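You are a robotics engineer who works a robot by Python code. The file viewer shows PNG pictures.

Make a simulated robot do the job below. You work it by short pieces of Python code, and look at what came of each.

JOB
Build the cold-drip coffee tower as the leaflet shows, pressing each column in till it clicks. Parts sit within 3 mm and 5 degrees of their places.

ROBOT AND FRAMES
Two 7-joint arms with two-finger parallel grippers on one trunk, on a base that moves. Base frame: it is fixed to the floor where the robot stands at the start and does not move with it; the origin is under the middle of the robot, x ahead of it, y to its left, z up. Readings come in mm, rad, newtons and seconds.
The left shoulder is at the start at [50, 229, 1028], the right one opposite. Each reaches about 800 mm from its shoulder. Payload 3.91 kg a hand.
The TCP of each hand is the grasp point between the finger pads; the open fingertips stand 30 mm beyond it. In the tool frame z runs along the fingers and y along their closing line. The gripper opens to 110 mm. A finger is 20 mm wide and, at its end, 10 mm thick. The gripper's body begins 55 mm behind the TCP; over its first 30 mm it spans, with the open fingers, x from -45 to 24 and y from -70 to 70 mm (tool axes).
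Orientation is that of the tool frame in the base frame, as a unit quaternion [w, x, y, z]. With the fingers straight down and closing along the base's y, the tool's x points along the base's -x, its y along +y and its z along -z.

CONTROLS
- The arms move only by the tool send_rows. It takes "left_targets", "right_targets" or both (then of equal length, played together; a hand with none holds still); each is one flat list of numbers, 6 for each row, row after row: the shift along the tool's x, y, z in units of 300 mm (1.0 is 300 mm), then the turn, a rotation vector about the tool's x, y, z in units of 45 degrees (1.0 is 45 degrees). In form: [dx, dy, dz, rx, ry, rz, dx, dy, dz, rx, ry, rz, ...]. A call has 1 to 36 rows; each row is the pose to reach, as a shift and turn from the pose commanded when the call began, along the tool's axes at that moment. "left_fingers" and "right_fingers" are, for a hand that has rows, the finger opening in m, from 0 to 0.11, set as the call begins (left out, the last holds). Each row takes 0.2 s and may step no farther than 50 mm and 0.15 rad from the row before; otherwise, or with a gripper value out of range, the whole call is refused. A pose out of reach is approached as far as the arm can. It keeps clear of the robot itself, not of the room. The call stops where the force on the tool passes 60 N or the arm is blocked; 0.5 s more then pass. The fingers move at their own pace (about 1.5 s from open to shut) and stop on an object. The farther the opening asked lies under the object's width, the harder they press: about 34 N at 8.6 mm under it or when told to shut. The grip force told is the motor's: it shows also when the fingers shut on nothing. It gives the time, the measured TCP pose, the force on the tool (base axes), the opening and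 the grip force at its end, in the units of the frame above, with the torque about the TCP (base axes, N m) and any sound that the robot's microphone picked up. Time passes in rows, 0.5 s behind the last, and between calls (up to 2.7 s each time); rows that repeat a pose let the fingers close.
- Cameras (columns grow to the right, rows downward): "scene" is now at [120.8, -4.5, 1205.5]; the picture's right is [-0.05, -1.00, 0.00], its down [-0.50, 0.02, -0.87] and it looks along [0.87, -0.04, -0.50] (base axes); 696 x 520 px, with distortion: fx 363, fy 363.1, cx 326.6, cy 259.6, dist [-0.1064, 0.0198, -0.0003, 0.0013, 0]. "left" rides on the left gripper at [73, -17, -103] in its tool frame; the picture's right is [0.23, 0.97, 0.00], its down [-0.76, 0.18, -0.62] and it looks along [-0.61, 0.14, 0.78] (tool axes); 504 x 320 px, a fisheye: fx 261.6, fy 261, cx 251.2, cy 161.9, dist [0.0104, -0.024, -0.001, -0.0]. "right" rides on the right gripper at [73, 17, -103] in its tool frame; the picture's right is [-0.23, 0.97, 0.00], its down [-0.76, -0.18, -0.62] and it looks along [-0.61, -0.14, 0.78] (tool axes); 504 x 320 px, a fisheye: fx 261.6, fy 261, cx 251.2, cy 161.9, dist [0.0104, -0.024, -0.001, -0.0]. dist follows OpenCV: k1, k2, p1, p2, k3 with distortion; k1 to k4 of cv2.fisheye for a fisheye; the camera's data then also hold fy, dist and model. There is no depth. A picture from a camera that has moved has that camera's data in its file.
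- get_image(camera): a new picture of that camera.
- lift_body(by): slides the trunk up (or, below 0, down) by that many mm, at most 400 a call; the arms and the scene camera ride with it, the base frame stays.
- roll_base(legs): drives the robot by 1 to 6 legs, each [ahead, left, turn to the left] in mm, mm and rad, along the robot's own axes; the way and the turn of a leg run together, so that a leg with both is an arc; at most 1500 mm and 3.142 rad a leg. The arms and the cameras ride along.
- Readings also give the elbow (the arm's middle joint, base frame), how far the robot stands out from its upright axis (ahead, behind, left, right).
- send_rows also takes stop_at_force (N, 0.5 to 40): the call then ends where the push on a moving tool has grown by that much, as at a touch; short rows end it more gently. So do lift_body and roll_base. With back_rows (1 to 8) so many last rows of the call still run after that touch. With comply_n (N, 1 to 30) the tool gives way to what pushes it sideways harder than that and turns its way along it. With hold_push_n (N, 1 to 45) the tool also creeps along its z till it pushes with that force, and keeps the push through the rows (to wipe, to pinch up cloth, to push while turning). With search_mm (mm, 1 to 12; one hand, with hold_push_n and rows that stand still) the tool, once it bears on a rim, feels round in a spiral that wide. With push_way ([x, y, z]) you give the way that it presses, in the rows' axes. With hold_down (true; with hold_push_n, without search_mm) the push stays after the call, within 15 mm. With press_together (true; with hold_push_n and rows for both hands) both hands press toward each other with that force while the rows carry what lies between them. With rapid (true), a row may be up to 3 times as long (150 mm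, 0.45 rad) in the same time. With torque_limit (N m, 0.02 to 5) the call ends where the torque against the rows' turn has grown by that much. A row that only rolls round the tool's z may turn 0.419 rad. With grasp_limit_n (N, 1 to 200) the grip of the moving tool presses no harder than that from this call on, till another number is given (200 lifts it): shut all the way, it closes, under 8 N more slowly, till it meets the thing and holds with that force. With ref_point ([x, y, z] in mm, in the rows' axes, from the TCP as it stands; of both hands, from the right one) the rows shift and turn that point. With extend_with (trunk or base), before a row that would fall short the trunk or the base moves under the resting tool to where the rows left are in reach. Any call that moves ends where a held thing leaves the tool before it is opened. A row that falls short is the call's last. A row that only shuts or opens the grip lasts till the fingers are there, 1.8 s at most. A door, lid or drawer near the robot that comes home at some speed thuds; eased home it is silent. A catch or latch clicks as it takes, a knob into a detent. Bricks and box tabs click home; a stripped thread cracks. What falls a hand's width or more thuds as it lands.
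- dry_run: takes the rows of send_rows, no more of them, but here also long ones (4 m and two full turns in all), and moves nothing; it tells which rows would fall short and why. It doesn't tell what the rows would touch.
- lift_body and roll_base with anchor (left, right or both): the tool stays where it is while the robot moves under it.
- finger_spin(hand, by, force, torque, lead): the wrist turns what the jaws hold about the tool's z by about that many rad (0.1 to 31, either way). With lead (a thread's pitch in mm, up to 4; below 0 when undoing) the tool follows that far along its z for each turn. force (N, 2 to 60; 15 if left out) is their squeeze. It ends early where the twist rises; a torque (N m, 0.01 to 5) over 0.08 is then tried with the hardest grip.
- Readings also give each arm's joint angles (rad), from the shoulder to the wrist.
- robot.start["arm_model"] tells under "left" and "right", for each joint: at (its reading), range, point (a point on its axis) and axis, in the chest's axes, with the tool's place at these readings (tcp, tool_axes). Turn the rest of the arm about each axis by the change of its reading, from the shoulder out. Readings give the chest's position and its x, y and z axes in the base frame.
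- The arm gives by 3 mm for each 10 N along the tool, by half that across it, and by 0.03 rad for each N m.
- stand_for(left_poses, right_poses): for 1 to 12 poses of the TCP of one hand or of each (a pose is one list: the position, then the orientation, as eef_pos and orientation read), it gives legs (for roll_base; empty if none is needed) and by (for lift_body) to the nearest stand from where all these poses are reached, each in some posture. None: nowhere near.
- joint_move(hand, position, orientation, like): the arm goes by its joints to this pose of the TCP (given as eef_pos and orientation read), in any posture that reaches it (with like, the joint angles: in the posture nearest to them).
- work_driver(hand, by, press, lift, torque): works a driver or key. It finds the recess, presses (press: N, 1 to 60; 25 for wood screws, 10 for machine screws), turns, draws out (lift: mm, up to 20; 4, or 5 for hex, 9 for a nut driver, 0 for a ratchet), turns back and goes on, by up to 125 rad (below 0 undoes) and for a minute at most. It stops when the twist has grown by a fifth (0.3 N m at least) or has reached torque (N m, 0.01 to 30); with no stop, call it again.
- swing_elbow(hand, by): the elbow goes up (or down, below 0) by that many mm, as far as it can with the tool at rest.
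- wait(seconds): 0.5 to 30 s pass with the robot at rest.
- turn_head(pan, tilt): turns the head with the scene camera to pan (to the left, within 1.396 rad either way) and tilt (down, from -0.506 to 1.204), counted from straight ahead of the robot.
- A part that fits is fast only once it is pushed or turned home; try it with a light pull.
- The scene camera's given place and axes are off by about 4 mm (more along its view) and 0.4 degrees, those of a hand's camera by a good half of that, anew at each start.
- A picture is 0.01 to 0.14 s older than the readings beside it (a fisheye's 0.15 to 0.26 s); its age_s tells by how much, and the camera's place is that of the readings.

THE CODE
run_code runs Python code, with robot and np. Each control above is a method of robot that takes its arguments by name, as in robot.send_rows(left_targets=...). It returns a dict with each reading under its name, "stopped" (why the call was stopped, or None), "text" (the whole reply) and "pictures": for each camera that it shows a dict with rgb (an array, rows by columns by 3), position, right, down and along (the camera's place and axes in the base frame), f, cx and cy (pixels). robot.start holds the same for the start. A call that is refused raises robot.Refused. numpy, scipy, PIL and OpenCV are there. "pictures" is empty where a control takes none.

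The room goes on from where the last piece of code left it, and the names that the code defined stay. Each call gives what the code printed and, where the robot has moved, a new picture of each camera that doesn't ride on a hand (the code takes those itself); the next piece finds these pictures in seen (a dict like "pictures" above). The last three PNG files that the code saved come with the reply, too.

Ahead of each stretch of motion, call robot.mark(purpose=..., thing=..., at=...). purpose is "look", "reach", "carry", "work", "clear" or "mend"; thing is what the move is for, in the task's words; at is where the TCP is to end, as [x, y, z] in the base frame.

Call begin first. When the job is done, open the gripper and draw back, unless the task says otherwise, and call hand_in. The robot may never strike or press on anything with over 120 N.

Request:
begin()

```text
The code runs in /workdir/runs/start0.
clock: 0.0
left_eef_pos: [505.7, 258.0, 917.8]
left_orientation: [-0.001, -0.001, 1.0, 0.0]
left_force: [-0.6, 0.4, -0.4]
left_torque: [0.01, 0.02, 0.04]
left_opening: 110.2
left_finger_force: 0.1
left_joint angles: [1.34, 0.731, -0.965, 1.552, 1.374, -2.011, 0.724]
left_elbow: [288.2, 424.4, 983.5]
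right_eef_pos: [377.9, -175.2, 964.4]
right_orientation: [0.0, 0.0, 1.0, -0.001]
right_force: [-0.3, -1.3, -0.3]
right_torque: [-0.01, -0.01, -0.02]
right_opening: 110.1
right_finger_force: 0.0
right_joint angles: [1.515, 0.764, -1.059, 2.033, -1.386, 2.011, -1.843]
right_elbow: [283.9, -433.4, 1022.6]
trunk travel left (down, up): [-248.0, 255.0]
robot x, y, heading: [-1.0, 4.5, 0.001]
stands out: [554.0, 295.0, 498.0, 500.0]
chest position: [0.4, -0.5, 1028.7]
chest axes: [[1.0, 0.0, 0.0], [0.0, 1.0, 0.0], [0.0, 0.0, 1.0]]
head pan, tilt: [-0.049, 0.522]
at 0 s; pictures: scene
```

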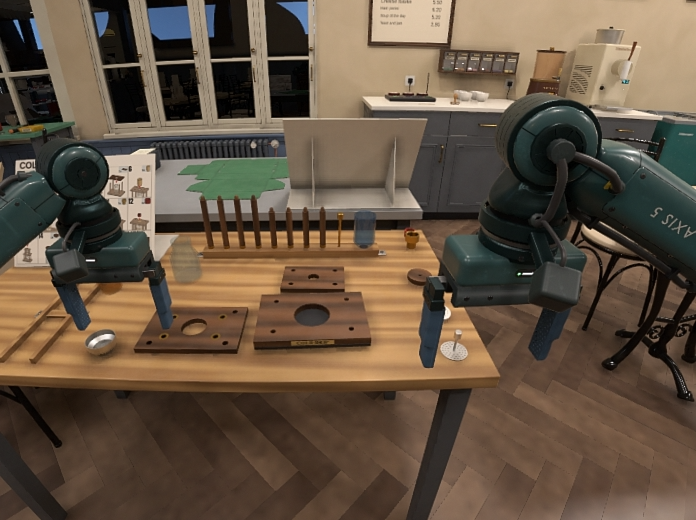

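```python
from PIL import Image
import cv2, json
def save(p,name,scale=1,crop=None):
    im=Image.fromarray(p['rgb'])
    if crop: im=im.crop(crop)
    if scale!=1: im=im.resize((int(im.width*scale),int(im.height*scale)),Image.LANCZOS)
    im.save(name)
print(robot.start.keys())
print({k:v for k,v in robot.start.items() if k not in('pictures','text')})
P={}
for c in ['scene','left','right']:
    r=robot.get_image(camera=c)
    P[c]=r['pictures'][c]
    print({k:v for k,v in P[c].items() if k!='rgb'})
save(P['scene'],'s.png',2); save(P['left'],'l.png',2.5); save(P['right'],'r.png',2.5)
```

```text
dict_keys(['stopped', 'text', 'clock', 'left_eef_pos', 'left_orientation', 'left_force', 'left_torque', 'left_opening', 'left_finger_force', 'left_joint angles', 'left_elbow', 'right_eef_pos', 'right_orientation', 'right_force', 'right_torque', 'right_opening', 'right_finger_force', 'right_joint angles', 'right_elbow', 'trunk travel left (down, up)', 'robot x, y, heading', 'stands out', 'chest position', 'chest axes', 'head pan, tilt', 'pictures', 'arm_model'])
{'stopped': None, 'clock': 0.0, 'left_eef_pos': [505.7, 258.0, 917.8], 'left_orientation': [-0.001, -0.001, 1.0, 0.0], 'left_force': [-0.6, 0.4, -0.4], 'left_torque': [0.01, 0.02, 0.04], 'left_opening': 110.2, 'left_finger_force': 0.1, 'left_joint angles': [1.34, 0.731, -0.965, 1.552, 1.374, -2.011, 0.724], 'left_elbow': [288.2, 424.4, 983.5], 'right_eef_pos': [377.9, -175.2, 964.4], 'right_orientation': [0.0, 0.0, 1.0, -0.001], 'right_force': [-0.3, -1.3, -0.3], 'right_torque': [-0.01, -0.01, -0.02], 'right_opening': 110.1, 'right_finger_force': 0.0, 'right_joint angles': [1.515, 0.764, -1.059, 2.033, -1.386, 2.011, -1.843], 'right_elbow': [283.9, -433.4, 1022.6], 'trunk travel left (down, up)': [-248.0, 255.0], 'robot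 x, y, heading': [-1.0, 4.5, 0.001], 'stands out': [554.0, 295.0, 498.0, 500.0], 'chest position': [0.4, -0.5, 1028.7], 'chest axes': [[1.0, 0.0, 0.0], [0.0, 1.0, 0.0], [0.0, 0.0, 1.0]], 'head pan, tilt': [-0.049, 0.522], 'arm_model': {'left': {'at': [1.34076, 0.73147, -0.96604, 1.55195, 1.37323, -2.0101, 0.72414], 'range': [[-1.15192, 2.96706], [-0.40143, 2.56563], [-2.56563, 2.56563], [0.03491, 2.51327], [-2.86234, 2.86234], [-2.00713, 2.00713], [-3.00197, 3.00197]], 'point': [[50.0, 164.6, 0.0], [50.0, 229.0, 0.0], [117.4, 291.1, -15.8], [287.9, 423.8, -44.0], [367.3, 379.9, -6.8], [505.6, 257.6, 80.0], [505.6, 257.6, 25.0]], 'axis': [[0.0, -1.0, 0.0], [0.2279, 0.0, 0.9737], [-0.7246, -0.668, 0.1696], [0.1823, -0.4231, -0.8875], [-0.6782, 0.5995, -0.4251], [-0.6623, -0.7492, 0.0], [0.0002, -0.0001, 1.0]], 'slides': [False, False, False, False, False, False, False], 'tcp': [505.6, 257.6, -110.0], 'tool_axes': [[-1.0, -0.0003, 0.0002], [-0.0003, 1.0, 0.0001], [-0.0002, 0.0001, -1.0]]}, 'right': {'at': [1.51529, 0.76428, -1.05976, 2.03244, -1.38579, 2.00992, -1.84254], 'range': [[-1.15192, 2.96706], [-0.40143, 2.56563], [-2.56563, 2.56563], [0.03491, 2.51327], [-2.86234, 2.86234], [-2.00713, 2.00713], [-3.00197, 3.00197]], 'point': [[50.0, -164.6, 0.0], [50.0, -229.0, 0.0], [117.0, -293.4, -3.7], [286.0, -430.9, -3.3], [327.9, -354.0, 40.8], [377.4, -176.1, 127.5], [377.4, -176.1, 72.5]], 'axis': [[0.0, -1.0, 0.0], [-0.0555, 0.0, -0.9985], [0.7208, -0.692, -0.0401], [-0.2895, -0.3531, 0.8897], [0.2428, 0.872, 0.4251], [-0.9633, 0.2683, -0.0002], [0.0002, -0.0002, -1.0]], 'slides': [False, False, False, False, False, False, False], 'tcp': [377.4, -176.1, -62.5], 'tool_axes': [[-1.0, -0.0001, -0.0002], [-0.0001, 1.0, -0.0002], [0.0002, -0.0002, -1.0]]}}}
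{'position': array([ 120.8,   -4.5, 1205.5]), 'right': array([-0.0491, -0.9988,  0.    ]), 'down': array([-0.4985,  0.0245, -0.8665]), 'along': array([ 0.8655, -0.0426, -0.4991]), 'f': 363.0, 'cx': 326.6, 'cy': 259.6, 'fy': 363.1, 'dist': array([-0.1064,  0.0198, -0.0003,  0.0013,  0.    ]), 'model': 'radial', 'age_s': 0.039}
{'position': array([ 432.6,  239. , 1022.2]), 'right': array([-2.272e-01,  9.739e-01,  2.000e-04]), 'down': array([0.7611, 0.1773, 0.624 ]), 'along': array([ 0.6076,  0.1419, -0.7814]), 'f': 261.6, 'cx': 251.2, 'cy': 161.9, 'fy': 261.0, 'dist': array([ 0.0104, -0.024 , -0.001 , -0.    ]), 'model': 'fisheye', 'age_s': 0.219}
{'position': array([ 303.3, -160.1, 1068.8]), 'right': array([0.2261, 0.9741, 0.001 ]), 'down': array([ 0.7609, -0.1773,  0.6242]), 'along': array([ 0.6083, -0.1403, -0.7812]), 'f': 261.6, 'cx': 251.2, 'cy': 161.9, 'fy': 261.0, 'dist': array([ 0.0104, -0.024 , -0.001 , -0.    ]), 'model': 'fisheye', 'age_s': 0.25}
at 0 s; pictures: s.png, l.png, r.png
```

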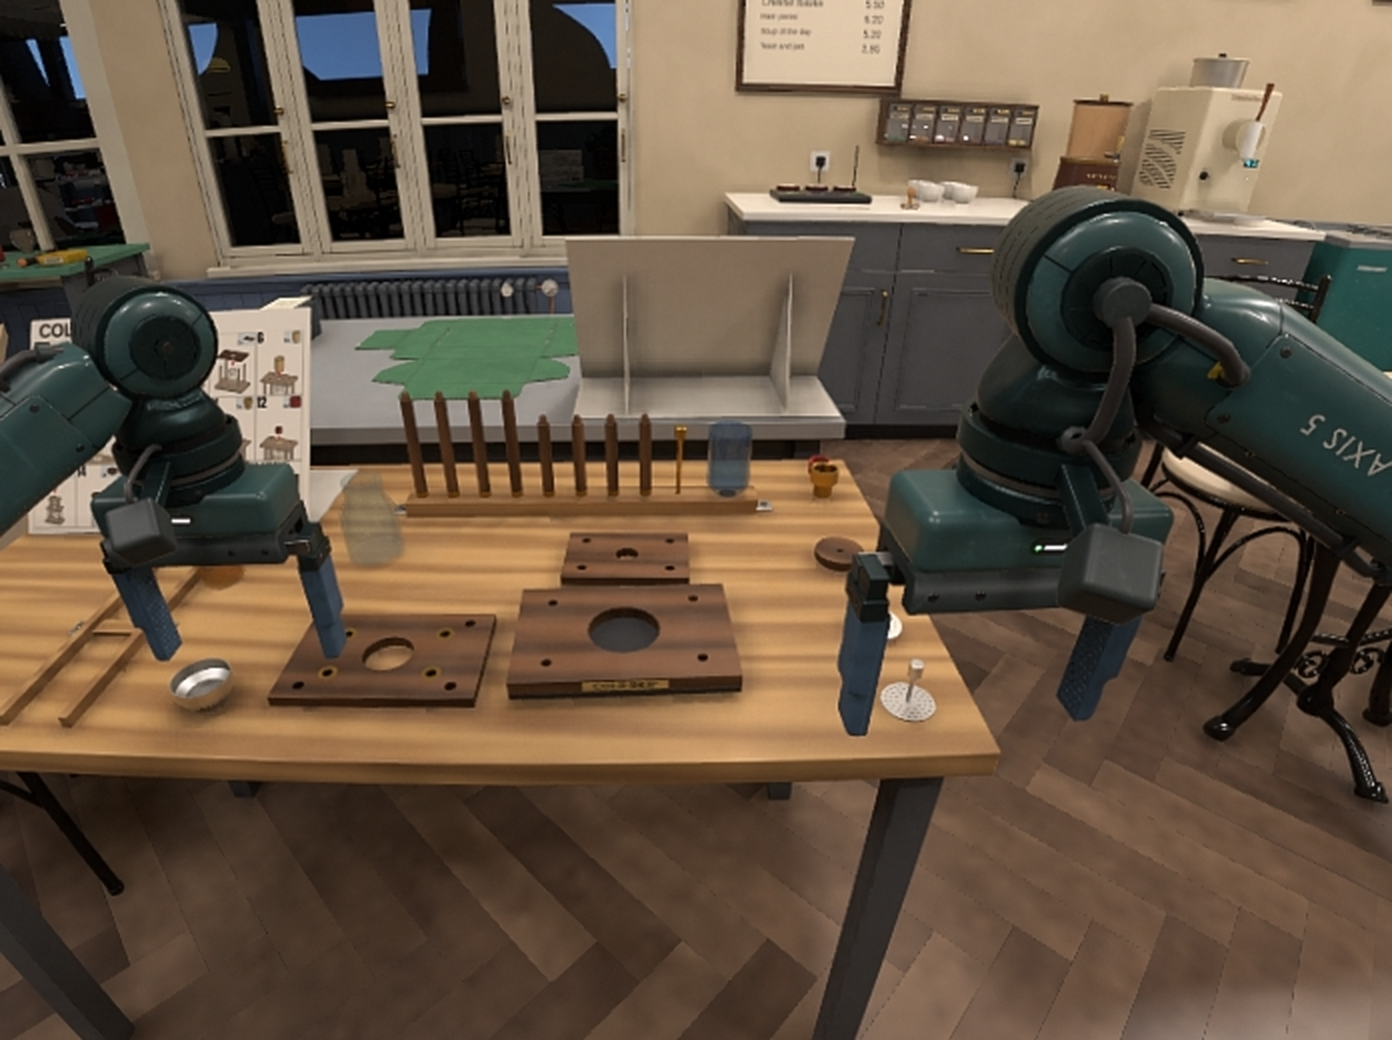

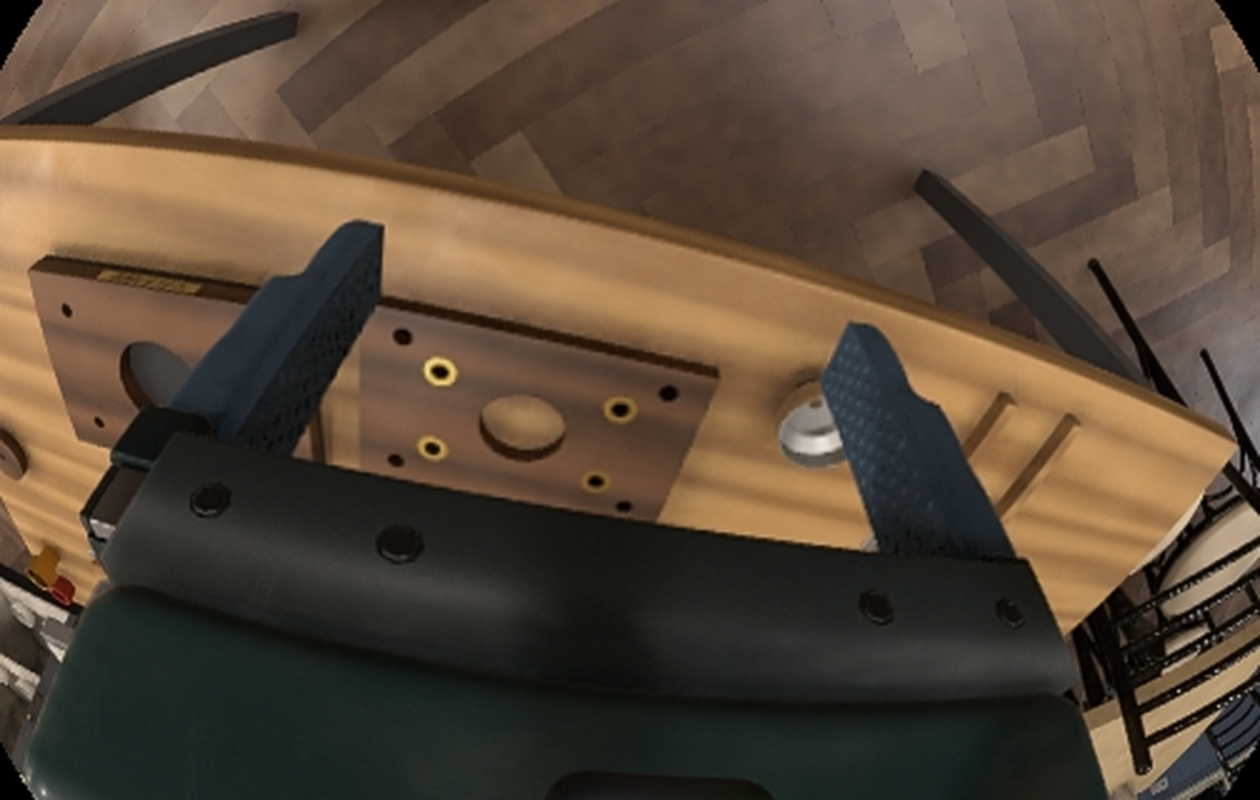

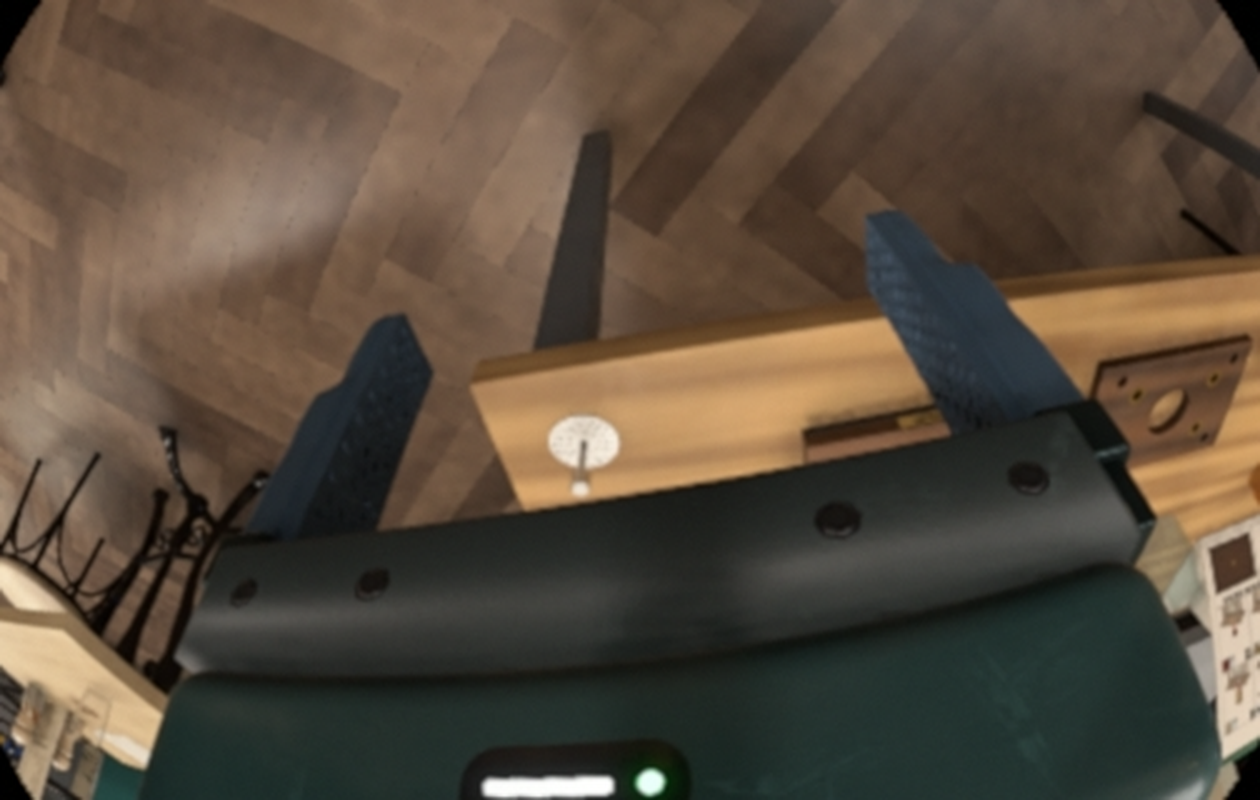

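```python
from scipy.spatial.transform import Rotation as Rot
def K(p): return np.array([[p['f'],0,p['cx']],[0,p['fy'],p['cy']],[0,0,1.]])
def Rc(p):
    M=np.array([p['right'],p['down'],p['along']],float).T
    u,s,vt=np.linalg.svd(M); return u@vt
def ray(p,uv):
    pts=np.array(uv,float).reshape(-1,1,2)
    if p['model']=='fisheye': n=cv2.fisheye.undistortPoints(pts,K(p),np.array(p['dist'],float))
    else: n=cv2.undistortPointsIter(pts,K(p),np.array(p['dist'],float),None,None,(3,100,1e-9))
    n=n.reshape(-1,2); d=np.c_[n,np.ones(len(n))]@Rc(p).T
    d/=np.linalg.norm(d,axis=1)[:,None]
    return d[0] if np.ndim(uv)==1 else d
def proj(p,X):
    X=np.array(X,float); x=(X.reshape(-1,3)-p['position'])@Rc(p)
    if p['model']=='fisheye': u,_=cv2.fisheye.projectPoints(x.reshape(-1,1,3),np.zeros(3),np.zeros(3),K(p),np.array(p['dist'],float))
    else: u,_=cv2.projectPoints(x,np.zeros(3),np.zeros(3),K(p),np.array(p['dist'],float))
    u=u.reshape(-1,2); return u[0] if X.ndim==1 else u
def onz(p,uv,z):
    d=ray(p,uv); o=np.array(p['position'],float)
    if d.ndim==1: return o+d*(z-o[2])/d[2]
    return o+d*((z-o[2])/d[:,2])[:,None]
def tri(obs):
    A=np.zeros((3,3));b=np.zeros(3)
    for p,uv in obs:
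        d=ray(p,uv);M=np.eye(3)-np.outer(d,d);A+=M;b+=M@p['position']
    X=np.linalg.solve(A,b)
    return X,[float(np.linalg.norm(np.cross(X-p['position'],ray(p,uv)))) for p,uv in obs]
np.set_printoptions(precision=2,suppress=True,linewidth=150)
def sc(u,v,s): return ((u+.5)/s-.5,(v+.5)/s-.5)
print(tri([(P['scene'],sc(450,686,2)),(P['left'],sc(402,336,2.5))]))
print(tri([(P['scene'],sc(298,686,2)),(P['left'],sc(668,393,2.5))]))
print(tri([(P['scene'],sc(470,623,2)),(P['left'],sc(396,460,2.5))]))
print(tri([(P['scene'],sc(431,673,2)),(P['left'],sc(440,371,2.5))]))
print(tri([(P['scene'],sc(998,755,2)),(P['right'],sc(473,380,2.5))]))
print(tri([(P['scene'],sc(908,702,2)),(P['right'],sc(584,441,2.5))]))
save(P['scene'],'s.png',5,(0,130,240,380))
save(P['scene'],'s2.png',5,(180,180,500,380))
```

```text
(array([635.68, 161.77, 734.66]), [1.2731161923955647, 1.2731161923954246])
(array([645.29, 312.73, 728.78]), [1.634863915438723, 1.634863915438478])
(array([730.46, 158.56, 735.34]), [1.0616486612604878, 1.0616486612606582])
(array([655.36, 184.11, 733.76]), [1.1912618820732515, 1.1912618820730787])
(array([ 509.58, -306.37,  750.33]), [0.3764278329476036, 0.3764278329476429])
(array([ 573.57, -251.96,  751.44]), [0.7718985528195712, 0.7718985528196511])
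at 0 s; pictures: s.png, s2.png
```

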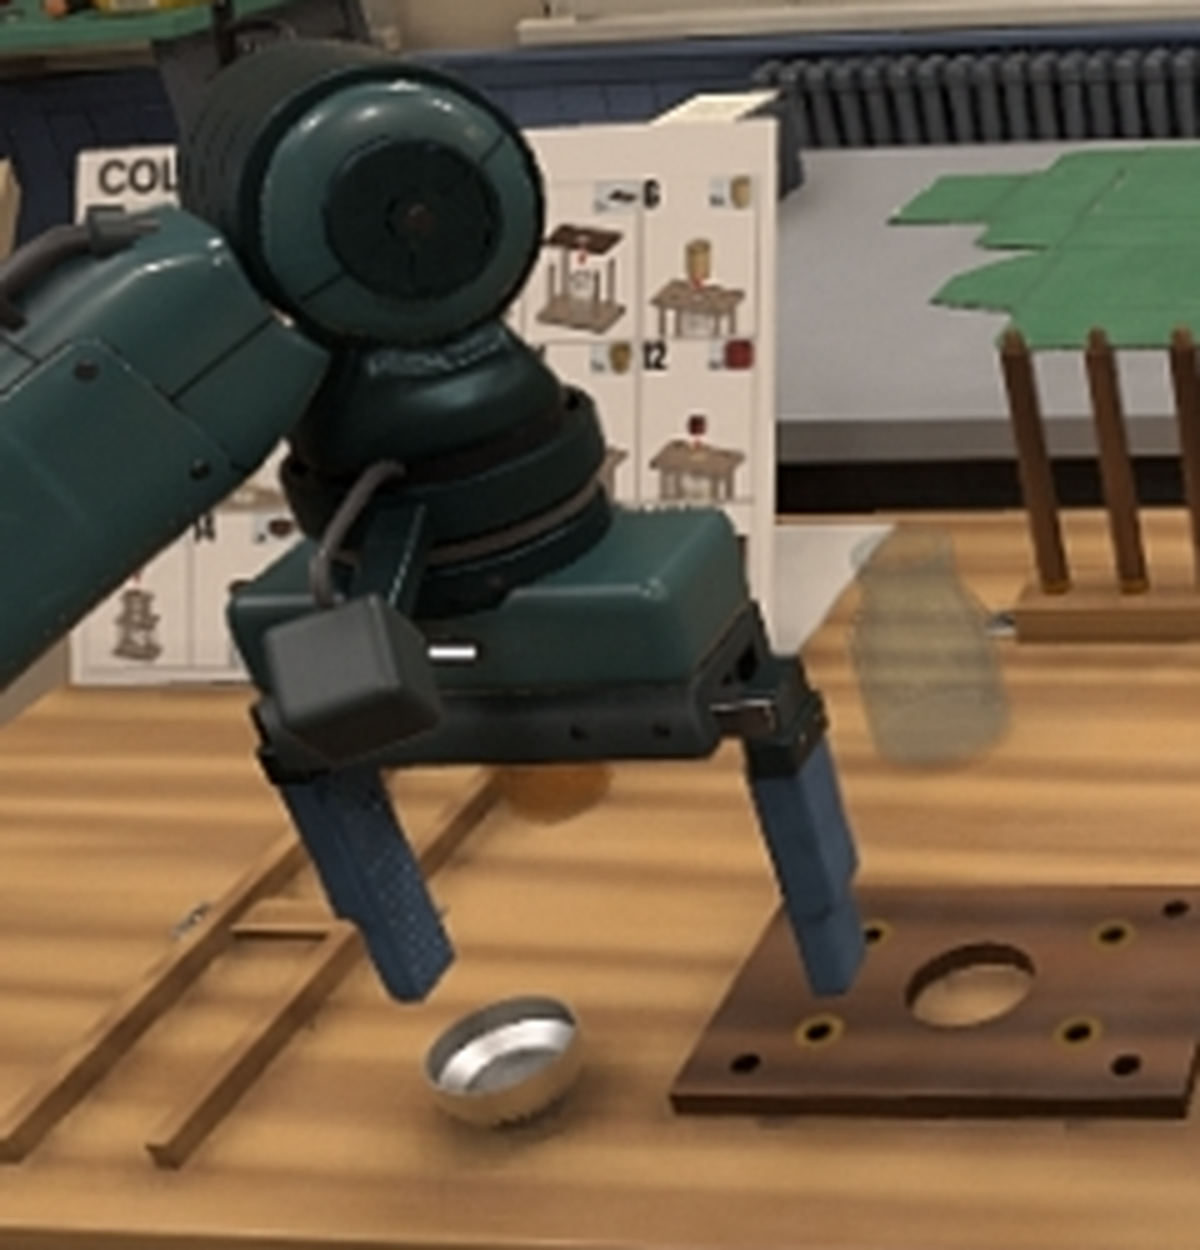

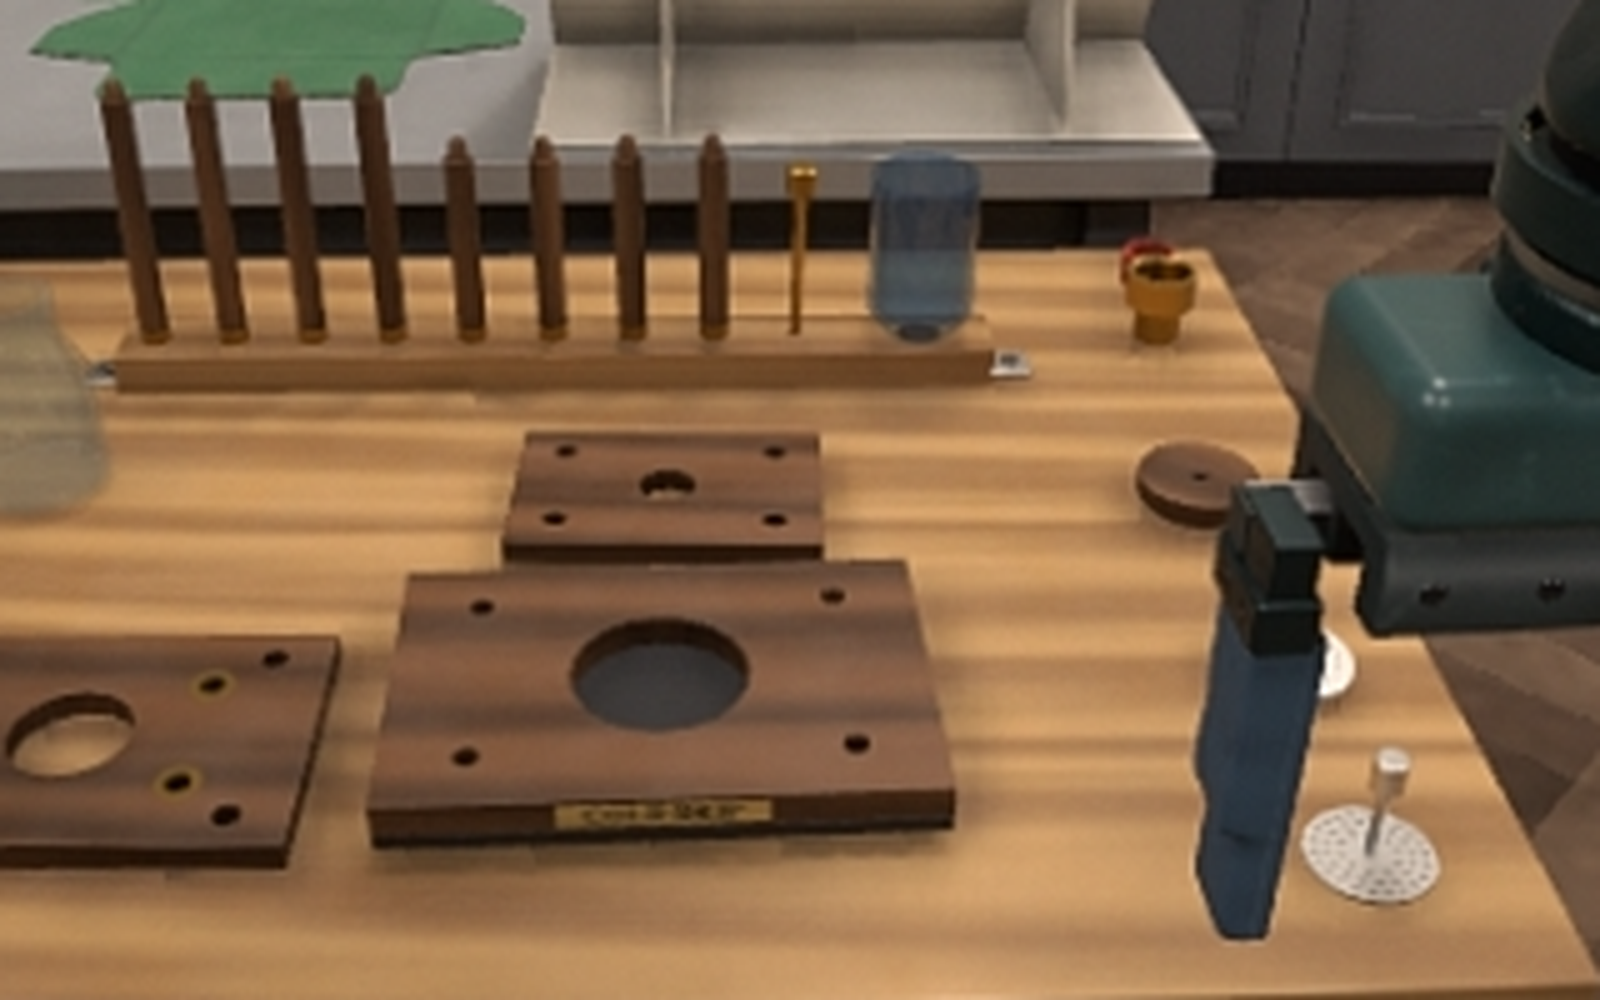

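```python
S=P['scene']
for n,uv in dict(leafBL=(28,533),leafR=(310,530),carafe=(374,555),amber=(222,578),bowl=(203,697),rackL=(406,517),rackR=(757,511),baseFL=(508,699),baseFR=(742,692),midFL=(269,707),midFR=(474,708),top=(562,585),cup=(823,494),lid=(838,560),disc=(888,628),tamper=(908,702),tabFR=(998,755),tabBR=(843,461),tabBL=(320,464),tabFL=(0,752),railL=(5,724),rail2=(66,726)).items():
    print(n,onz(S,sc(*uv,2),750))
print(robot.start['text'])
```

```text
leafBL [915.65 785.24 750.  ]
leafR [905.86 389.98 750.  ]
carafe [843.59 289.95 750.  ]
amber [801.36 456.69 750.  ]
bowl [606.36 384.7  750.  ]
rackL [933.13 273.71 750.  ]
rackR [ 926.52 -177.12  750.  ]
baseFL [598.81 101.46 750.  ]
baseFR [ 598.26 -107.05  750.  ]
midFL [593.12 316.18 750.  ]
midFR [588.51 130.13 750.  ]
top [773.16  63.51 750.  ]
cup [ 968.7  -274.44  750.  ]
lid [ 807.21 -251.03  750.  ]
disc [ 680.48 -268.52  750.  ]
tamper [ 575.97 -252.61  750.  ]
tabFR [ 509.56 -306.82  750.  ]
tabBR [1070.09 -330.56  750.  ]
tabBL [1101.24  446.09  750.  ]
tabFL [537.42 539.98 750.  ]
railL [570.67 559.58 750.  ]
rail2 [568.97 497.48 750.  ]
clock: 0.0
left_eef_pos: [505.7, 258.0, 917.8]
left_orientation: [-0.001, -0.001, 1.0, 0.0]
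left_force: [-0.6, 0.4, -0.4]
left_torque: [0.01, 0.02, 0.04]
left_opening: 110.2
left_finger_force: 0.1
left_joint angles: [1.34, 0.731, -0.965, 1.552, 1.374, -2.011, 0.724]
left_elbow: [288.2, 424.4, 983.5]
right_eef_pos: [377.9, -175.2, 964.4]
right_orientation: [0.0, 0.0, 1.0, -0.001]
right_force: [-0.3, -1.3, -0.3]
right_torque: [-0.01, -0.01, -0.02]
right_opening: 110.1
right_finger_force: 0.0
right_joint angles: [1.515, 0.764, -1.059, 2.033, -1.386, 2.011, -1.843]
right_elbow: [283.9, -433.4, 1022.6]
trunk travel left (down, up): [-248.0, 255.0]
robot x, y, heading: [-1.0, 4.5, 0.001]
stands out: [554.0, 295.0, 498.0, 500.0]
chest position: [0.4, -0.5, 1028.7]
chest axes: [[1.0, 0.0, 0.0], [0.0, 1.0, 0.0], [0.0, 0.0, 1.0]]
head pan, tilt: [-0.049, 0.522]
at 0 s; pictures: none, as the robot has not moved
```

```python
ST=dict(robot.start)
def upd(r):
    for k,v in r.items():
        if k!='pictures': ST[k]=v
    return r
def q2R(q): return Rot.from_quat([q[1],q[2],q[3],q[0]])
def R2q(R):
    q=R.as_quat(); return [float(q[3]),float(q[0]),float(q[1]),float(q[2])]
def pose(h): return np.array(ST[h+'_eef_pos'],float),q2R(ST[h+'_orientation'])
DOWN=Rot.from_matrix(np.diag([-1.,1,-1]))
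def ori(yaw=0,pitch=0,roll=0):
    # yaw about base z (deg); pitch: fingers swing from down (0) to ahead (90); roll about tool z
    return Rot.from_euler('z',yaw,degrees=True)*Rot.from_euler('y',-pitch,degrees=True)*DOWN*Rot.from_euler('z',roll,degrees=True)
from scipy.spatial.transform import Slerp
def dense(start,wps,blend=30):
    pts=[start]+[(np.array(p,float),R) for p,R in wps]
    segs=[]
    L=[max(np.linalg.norm(b[0]-a[0]),(a[1].inv()*b[1]).magnitude()*333,1e-6) for a,b in zip(pts[:-1],pts[1:])]
    def at(i,t):
        a,b=pts[i],pts[i+1]
        return a[0]+(b[0]-a[0])*t, a[1]*Rot.from_rotvec((a[1].inv()*b[1]).as_rotvec()*t)
    def mix(A,B,t): return A[0]+(B[0]-A[0])*t, A[1]*Rot.from_rotvec((A[1].inv()*B[1]).as_rotvec()*t)
    n=len(L); bl=blend if np.ndim(blend) else [blend]*(n-1)
    b=[0]+[min(bl[i],L[i]*.5,L[i+1]*.5) for i in range(n-1)]+[0]
    out=[]
    for i in range(n):
        t0,t1=b[i]/L[i],1-b[i+1]/L[i]
        for t in np.linspace(t0,t1,max(2,int(L[i]/4))): out.append(at(i,t))
        if i<n-1 and b[i+1]>0:
            A,B,C=at(i,t1),pts[i+1],at(i+1,b[i+1]/L[i+1])
            for t in np.linspace(0,1,14)[1:-1]: out.append(mix(mix(A,B,t),mix(B,C,t),t))
    s=[0]
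    for a,c in zip(out[:-1],out[1:]): s.append(s[-1]+max(np.linalg.norm(c[0]-a[0]),(a[1].inv()*c[1]).magnitude()*333)+1e-7)
    return out,np.array(s)
def sample(out,s,step=42,n=None):
    T=s[-1]
    def prof(n):
        v=np.array([min(1,(i+.6)/2.6,(n-i-.5)/3.0) for i in range(n)]); return np.cumsum(v)/v.sum()
    if n is None:
        n=1
        while np.max(np.diff(np.r_[0,prof(n)]))*T>step: n+=1
    u=np.clip(prof(n)*T,0,T)
    Pp=np.array([o[0] for o in out]); sl=Slerp(s,Rot.concatenate([o[1] for o in out]))
    return [(np.array([np.interp(x,s,Pp[:,k]) for k in range(3)]),sl(x)) for x in u]
def torows(ref,poses):
    p0,R0=ref; rows=[]
    for p,R in poses: rows+=list(R0.inv().apply(p-p0)/300)+list((R0.inv()*R).as_rotvec()/(np.pi/4))
    return [float(x) for x in rows]
def show(r,hs=('left','right')):
    if isinstance(hs,str): hs=[hs]
    print('t',r.get('clock'),'stopped:',r.get('stopped'))
    for h in hs:
        p,R=pose(h); print(' ',h,p,'z',np.round(R.as_matrix()[:,2],3).tolist(),'y',np.round(R.as_matrix()[:,1],3).tolist(),'F',ST[h+'_force'],'T',ST[h+'_torque'],'open',ST[h+'_opening'],'grip',ST[h+'_finger_force'])
    known=('clock','left_','right_','trunk','robot x','stands','chest','head pan')
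    for l in r['text'].split('\n'):
        if not l.startswith(known): print('  >',l)
def plan(h,wps,step=42,blend=30,n=None):
    o,s=dense(pose(h),wps,blend); return sample(o,s,step,n)
def dry(h,wps,blend=30):
    o,s=dense(pose(h),wps,blend); ps=sample(o,s,42)
    if len(ps)>36: ps=sample(o,s,n=36)
    r=robot.dry_run(**{h+'_targets':torows(pose(h),ps)}); print(len(ps),'rows;',r['text']); return r
def go(h,wps,fingers=None,step=42,blend=30,hold=0,quiet=False,**kw):
    ps=plan(h,wps,step,blend); ps+= [ps[-1]]*hold
    while ps:
        a={h+'_targets':torows(pose(h),ps[:36])}; ps=ps[36:]
        if fingers is not None: a[h+'_fingers']=fingers/1000
        r=upd(robot.send_rows(**a,**kw))
        if r['stopped']: break
    if not quiet: show(r,h)
    return r
def go2(wl,wr,fl=None,fr=None,step=42,blend=30,**kw):
    n=max(len(plan('left',wl,step,blend)),len(plan('right',wr,step,blend)))
    a=dict(left_targets=torows(pose('left'),plan('left',wl,step,blend,n)),right_targets=torows(pose('right'),plan('right',wr,step,blend,n)))
    if fl is not None: a['left_fingers']=fl/1000
    if fr is not None: a['right_fingers']=fr/1000
    r=upd(robot.send_rows(**a,**kw)); show(r); return r
PICS={}
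def pic(c,name=None):
    r=robot.get_image(camera=c); p=r['pictures'][c]
    if c!='scene': p['tcp']=pose(c)
    if name: PICS[name]=p
    return p
def avg(c,name=None,n=6):
    ps=[pic(c) for i in range(n)]; p=dict(ps[-1]); p['rgb']=np.mean([q['rgb'] for q in ps],0).round().astype(np.uint8)
    if name: PICS[name]=p
    return p
PICS.update(s0=P['scene'],l0=P['left'],r0=P['right'])
dry('left',[([290,440,965],ori(20))])
```

```text
10 rows; every row is in reach
at 0 s; pictures: scene
```

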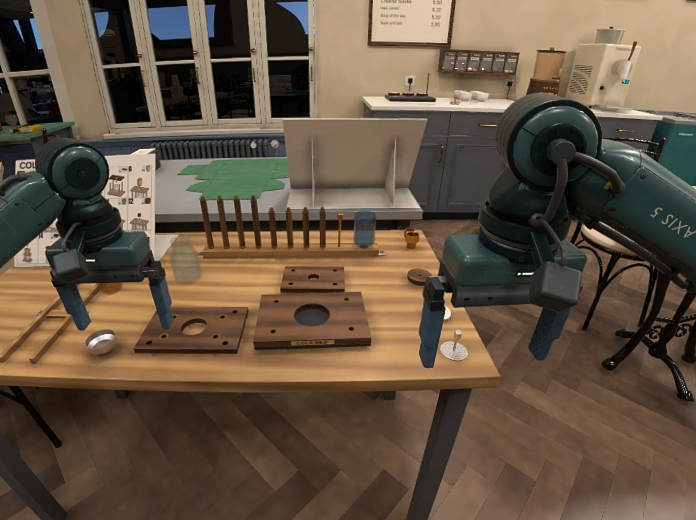

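```python
robot.mark(purpose='look',thing='leaflet',at=[290,440,965])
go('left',[([290,440,965],ori(20))])
r=upd(robot.turn_head(pan=0.45,tilt=0.5)); print(r['text'])
p=avg('scene','s1'); save(p,'s.png',2)
```

```text
t 2.4 stopped: None
  left [289.2 439.8 964.3] z [0.003, -0.004, -1.0] y [-0.339, 0.941, -0.004] F [-0.7, -1.0, -0.5] T [0.02, 0.02, -0.02] open 110.2 grip 0.1
  > left joints allow a turn about the tool's z of: [3.665, -2.094]
clock: 3.7
left_eef_pos: [289.6, 439.6, 964.2]
left_orientation: [0.001, -0.172, 0.985, -0.002]
left_force: [-0.7, 1.2, -0.7]
left_torque: [0.0, -0.01, 0.0]
left_opening: 110.2
left_finger_force: 0.2
left_joint angles: [1.503, 1.693, -1.061, 2.082, 1.808, -1.946, 0.782]
left_elbow: [30.7, 538.1, 1038.8]
right_eef_pos: [377.9, -175.2, 964.4]
right_orientation: [0.0, 0.0, 1.0, -0.001]
right_force: [-0.5, 0.6, 0.4]
right_torque: [0.03, -0.03, -0.03]
right_opening: 110.1
right_finger_force: 0.0
right_joint angles: [1.515, 0.764, -1.059, 2.032, -1.386, 2.011, -1.843]
right_elbow: [283.9, -433.4, 1022.6]
trunk travel left (down, up): [-248.0, 255.0]
robot x, y, heading: [-1.0, 4.5, 0.001]
stands out: [422.0, 295.0, 599.0, 500.0]
chest position: [0.4, -0.5, 1028.6]
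chest axes: [[1.0, 0.0, 0.0], [0.0, 1.0, 0.0], [0.0, 0.0, 1.0]]
head pan, tilt: [0.449, 0.499]
at 4 s; pictures: scene, s.png
```

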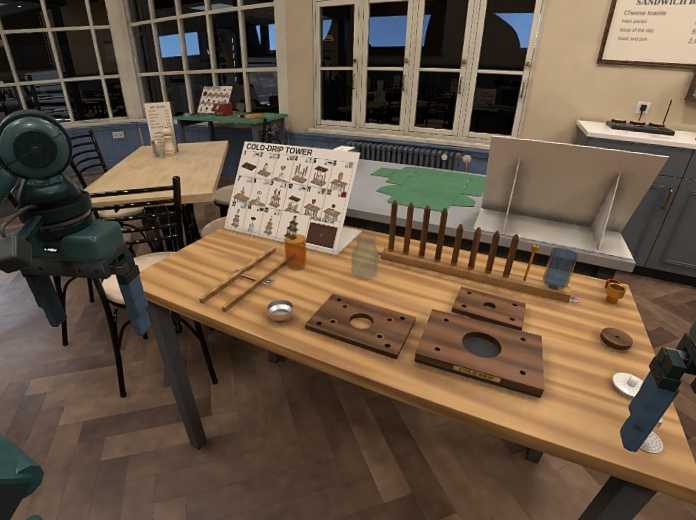

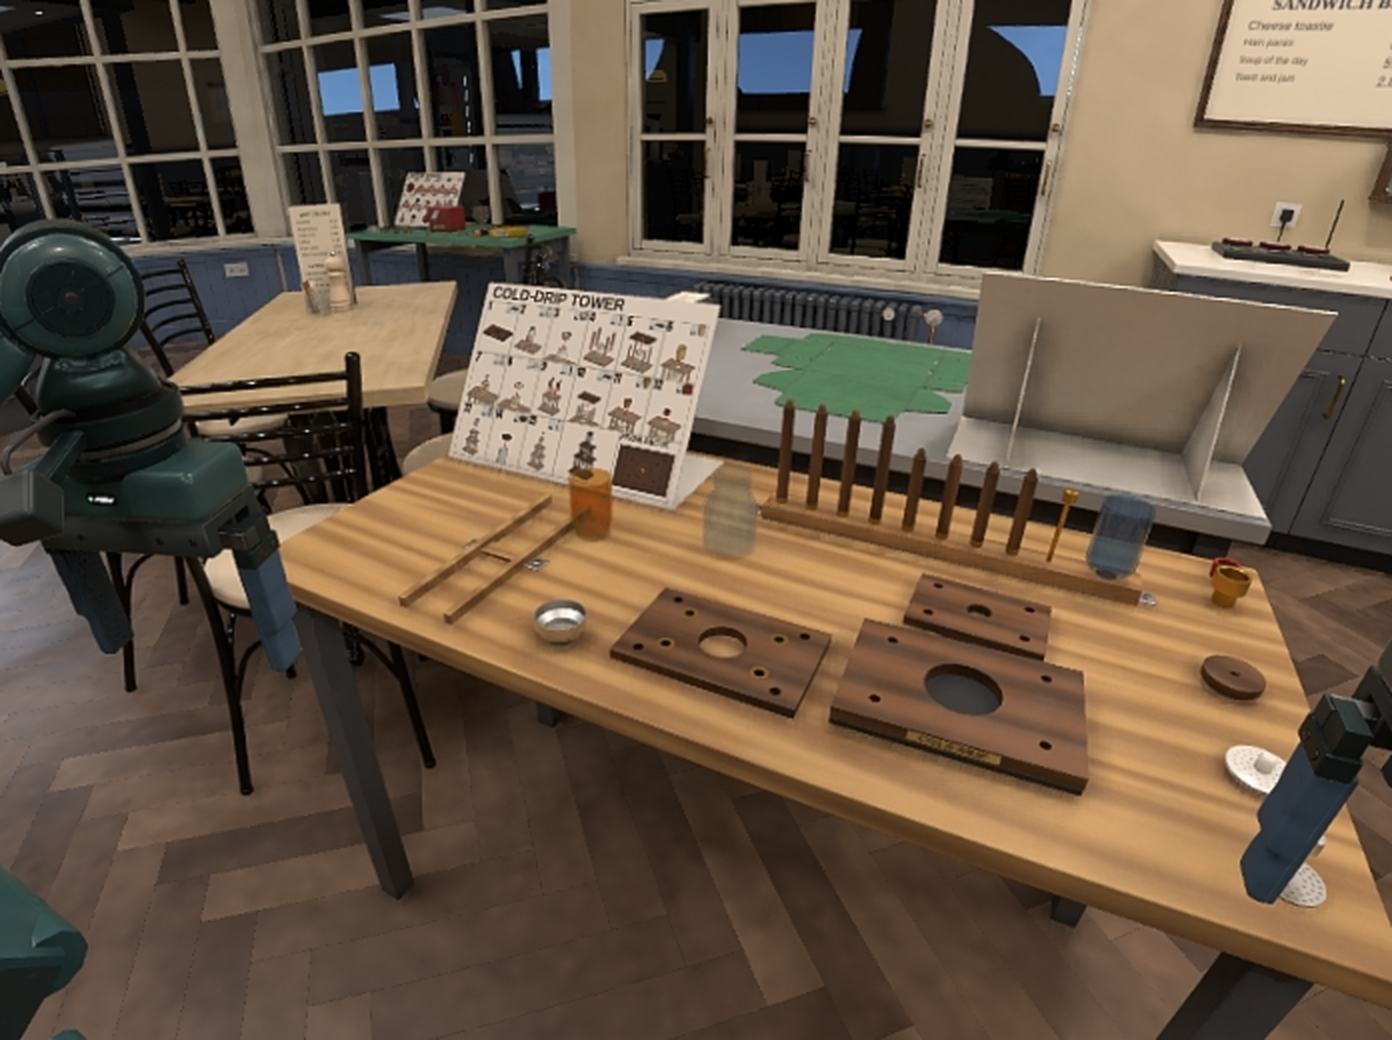

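```python
save(PICS['s1'],'s.png',10,(215,135,370,260))
for nm,R in (('down',ori()),('p45',ori(0,45)),('p90',ori(0,90))):
    r=robot.stand_for(left_poses=[[950,240,880]+R2q(R),[640,70,900]+R2q(R)],right_poses=[[950,-140,880]+R2q(R),[970,-274,790]+R2q(R),[576,-252,800]+R2q(R)])
    print(nm,r['text'])
```

```text
down legs: None
by: None
p45 legs: [[375.0, 225.0, 0.0]]
by: -200.0
p90 legs: [[300.0, 0.0, 0.0]]
by: 100.0
at 4 s; pictures: scene, s.png
```

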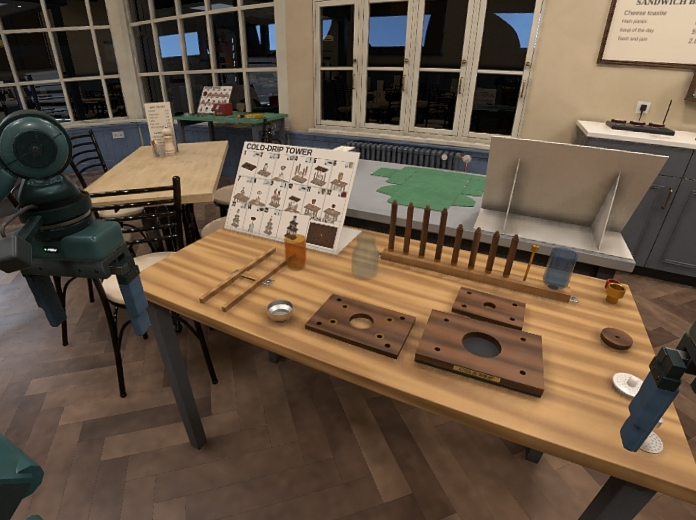

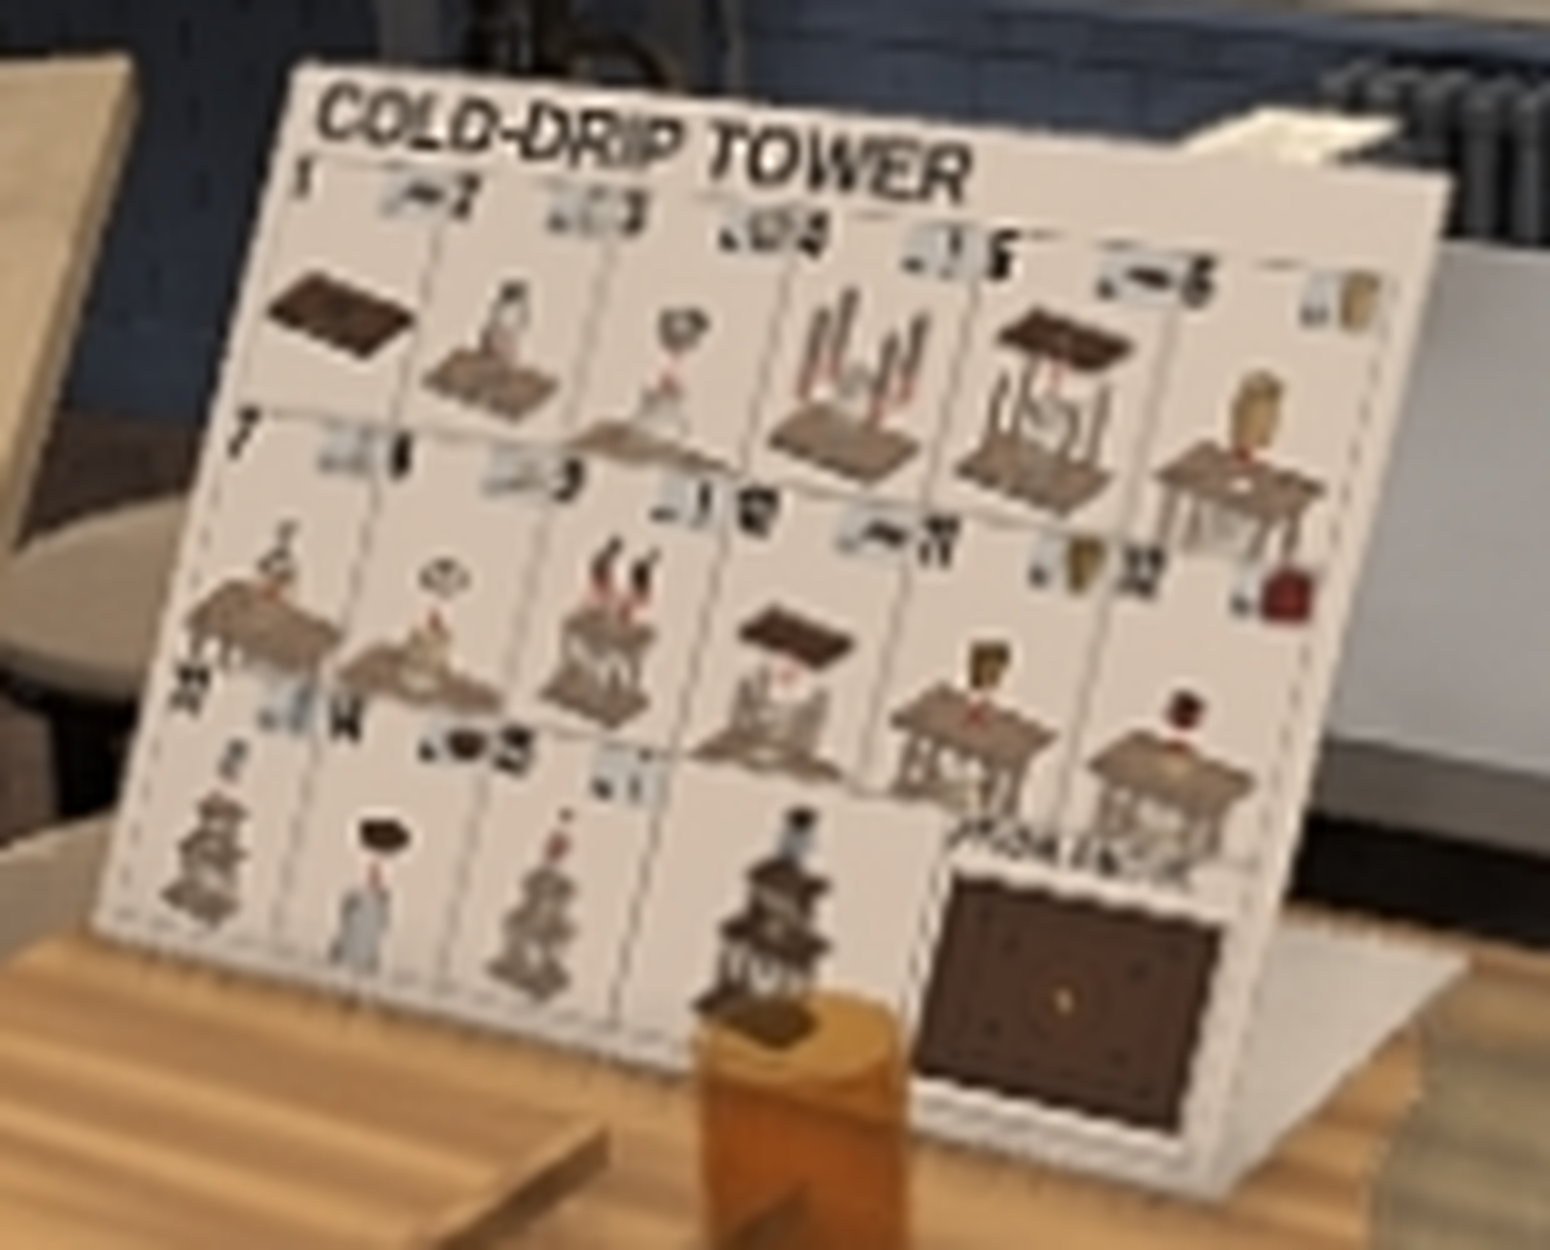

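```python
robot.mark(purpose='look',thing='table edge and tower base',at=[290,440,965])
r=upd(robot.turn_head(pan=0.0,tilt=1.15))
p=avg('scene','s2'); save(p,'s.png',2); print({k:v for k,v in p.items() if k!='rgb'})
```

```text
{'position': array([  89.4,   -0.1, 1156.3]), 'right': array([-0., -1.,  0.]), 'down': array([-0.91,  0.  , -0.41]), 'along': array([ 0.41, -0.  , -0.91]), 'f': 363.0, 'cx': 326.6, 'cy': 259.6, 'fy': 363.1, 'dist': array([-0.11,  0.02, -0.  ,  0.  ,  0.  ]), 'model': 'radial', 'age_s': 0.052}
at 5 s; pictures: scene, s.png
```

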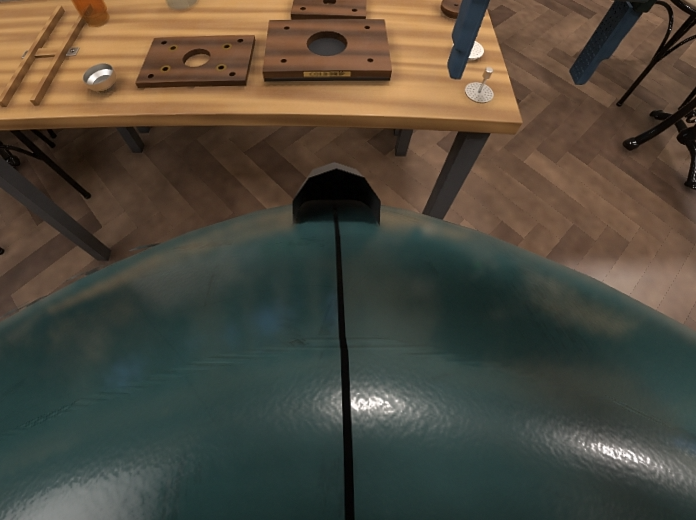

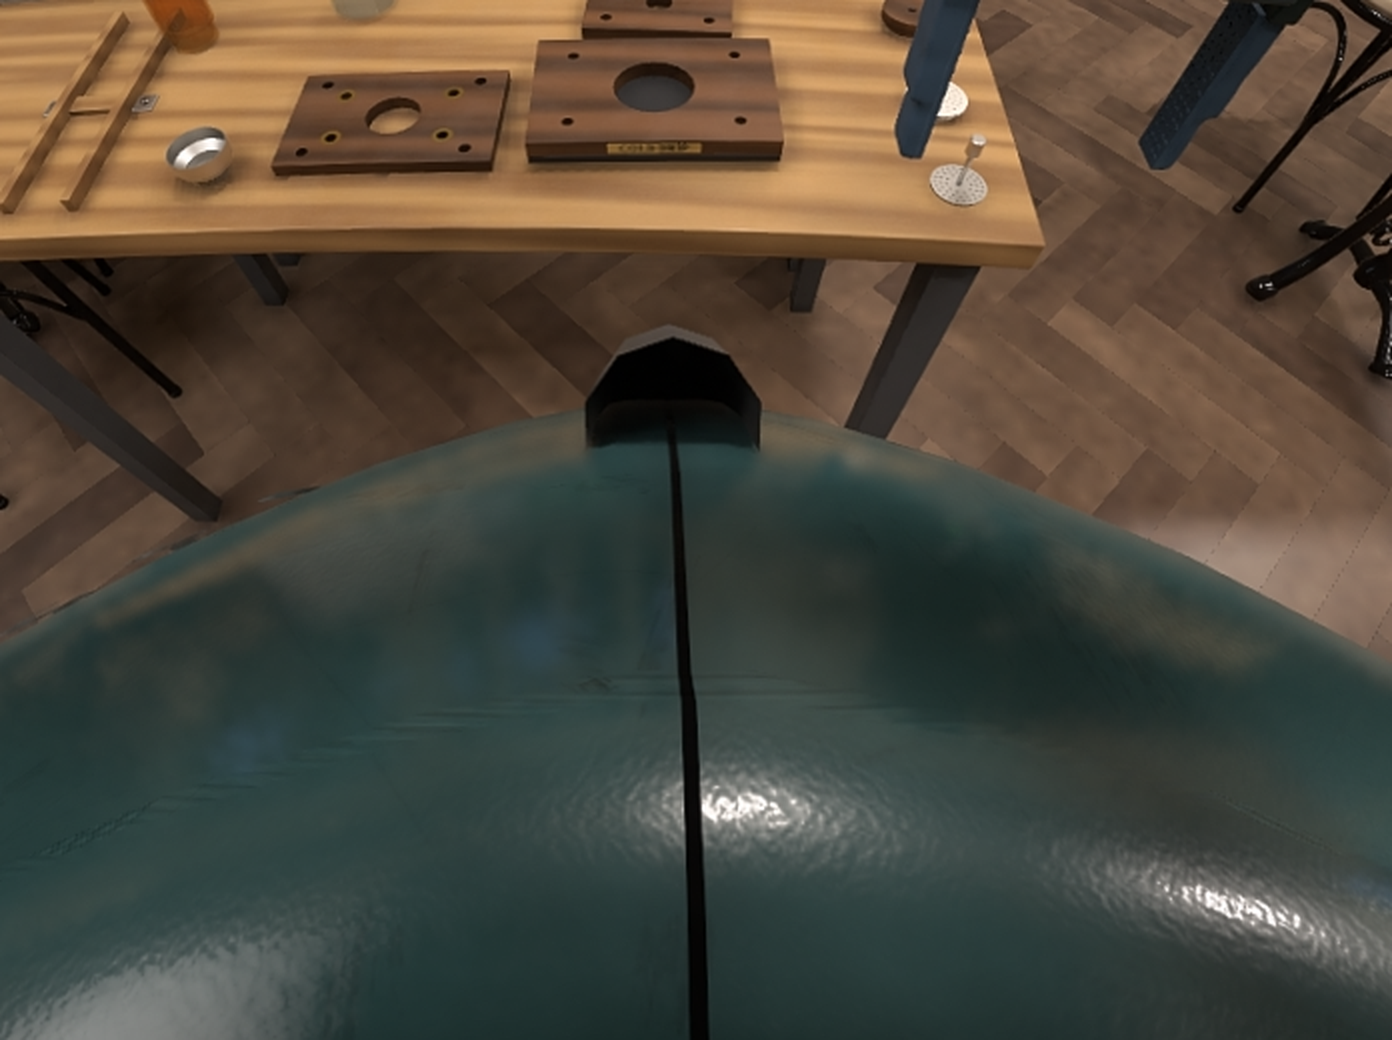

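```python
S2=PICS['s2']
print(onz(S2,sc(195,519,2),0),onz(S2,sc(220,519,2),0))
for uv in [(846,428),(888,436),(918,263),(978,268)]:
    d=ray(S2,sc(*uv,2)); print([S2['position']+d*(x-S2['position'][0])/d[0] for x in (550,595)])
```

```text
[609.53 838.     0.  ] [609.48 788.42   0.  ]
[array([ 550.  , -235.22,  400.55]), array([ 595.  , -258.19,  326.71])]
[array([ 550.  , -292.84,  382.1 ]), array([ 595.  , -321.44,  306.46])]
[array([ 550.  , -233.4 ,  680.16]), array([ 595.  , -256.2 ,  633.64])]
[array([ 550.  , -289.83,  676.06]), array([ 595.  , -318.14,  629.14])]
at 5 s; pictures: none, as the robot has not moved
```

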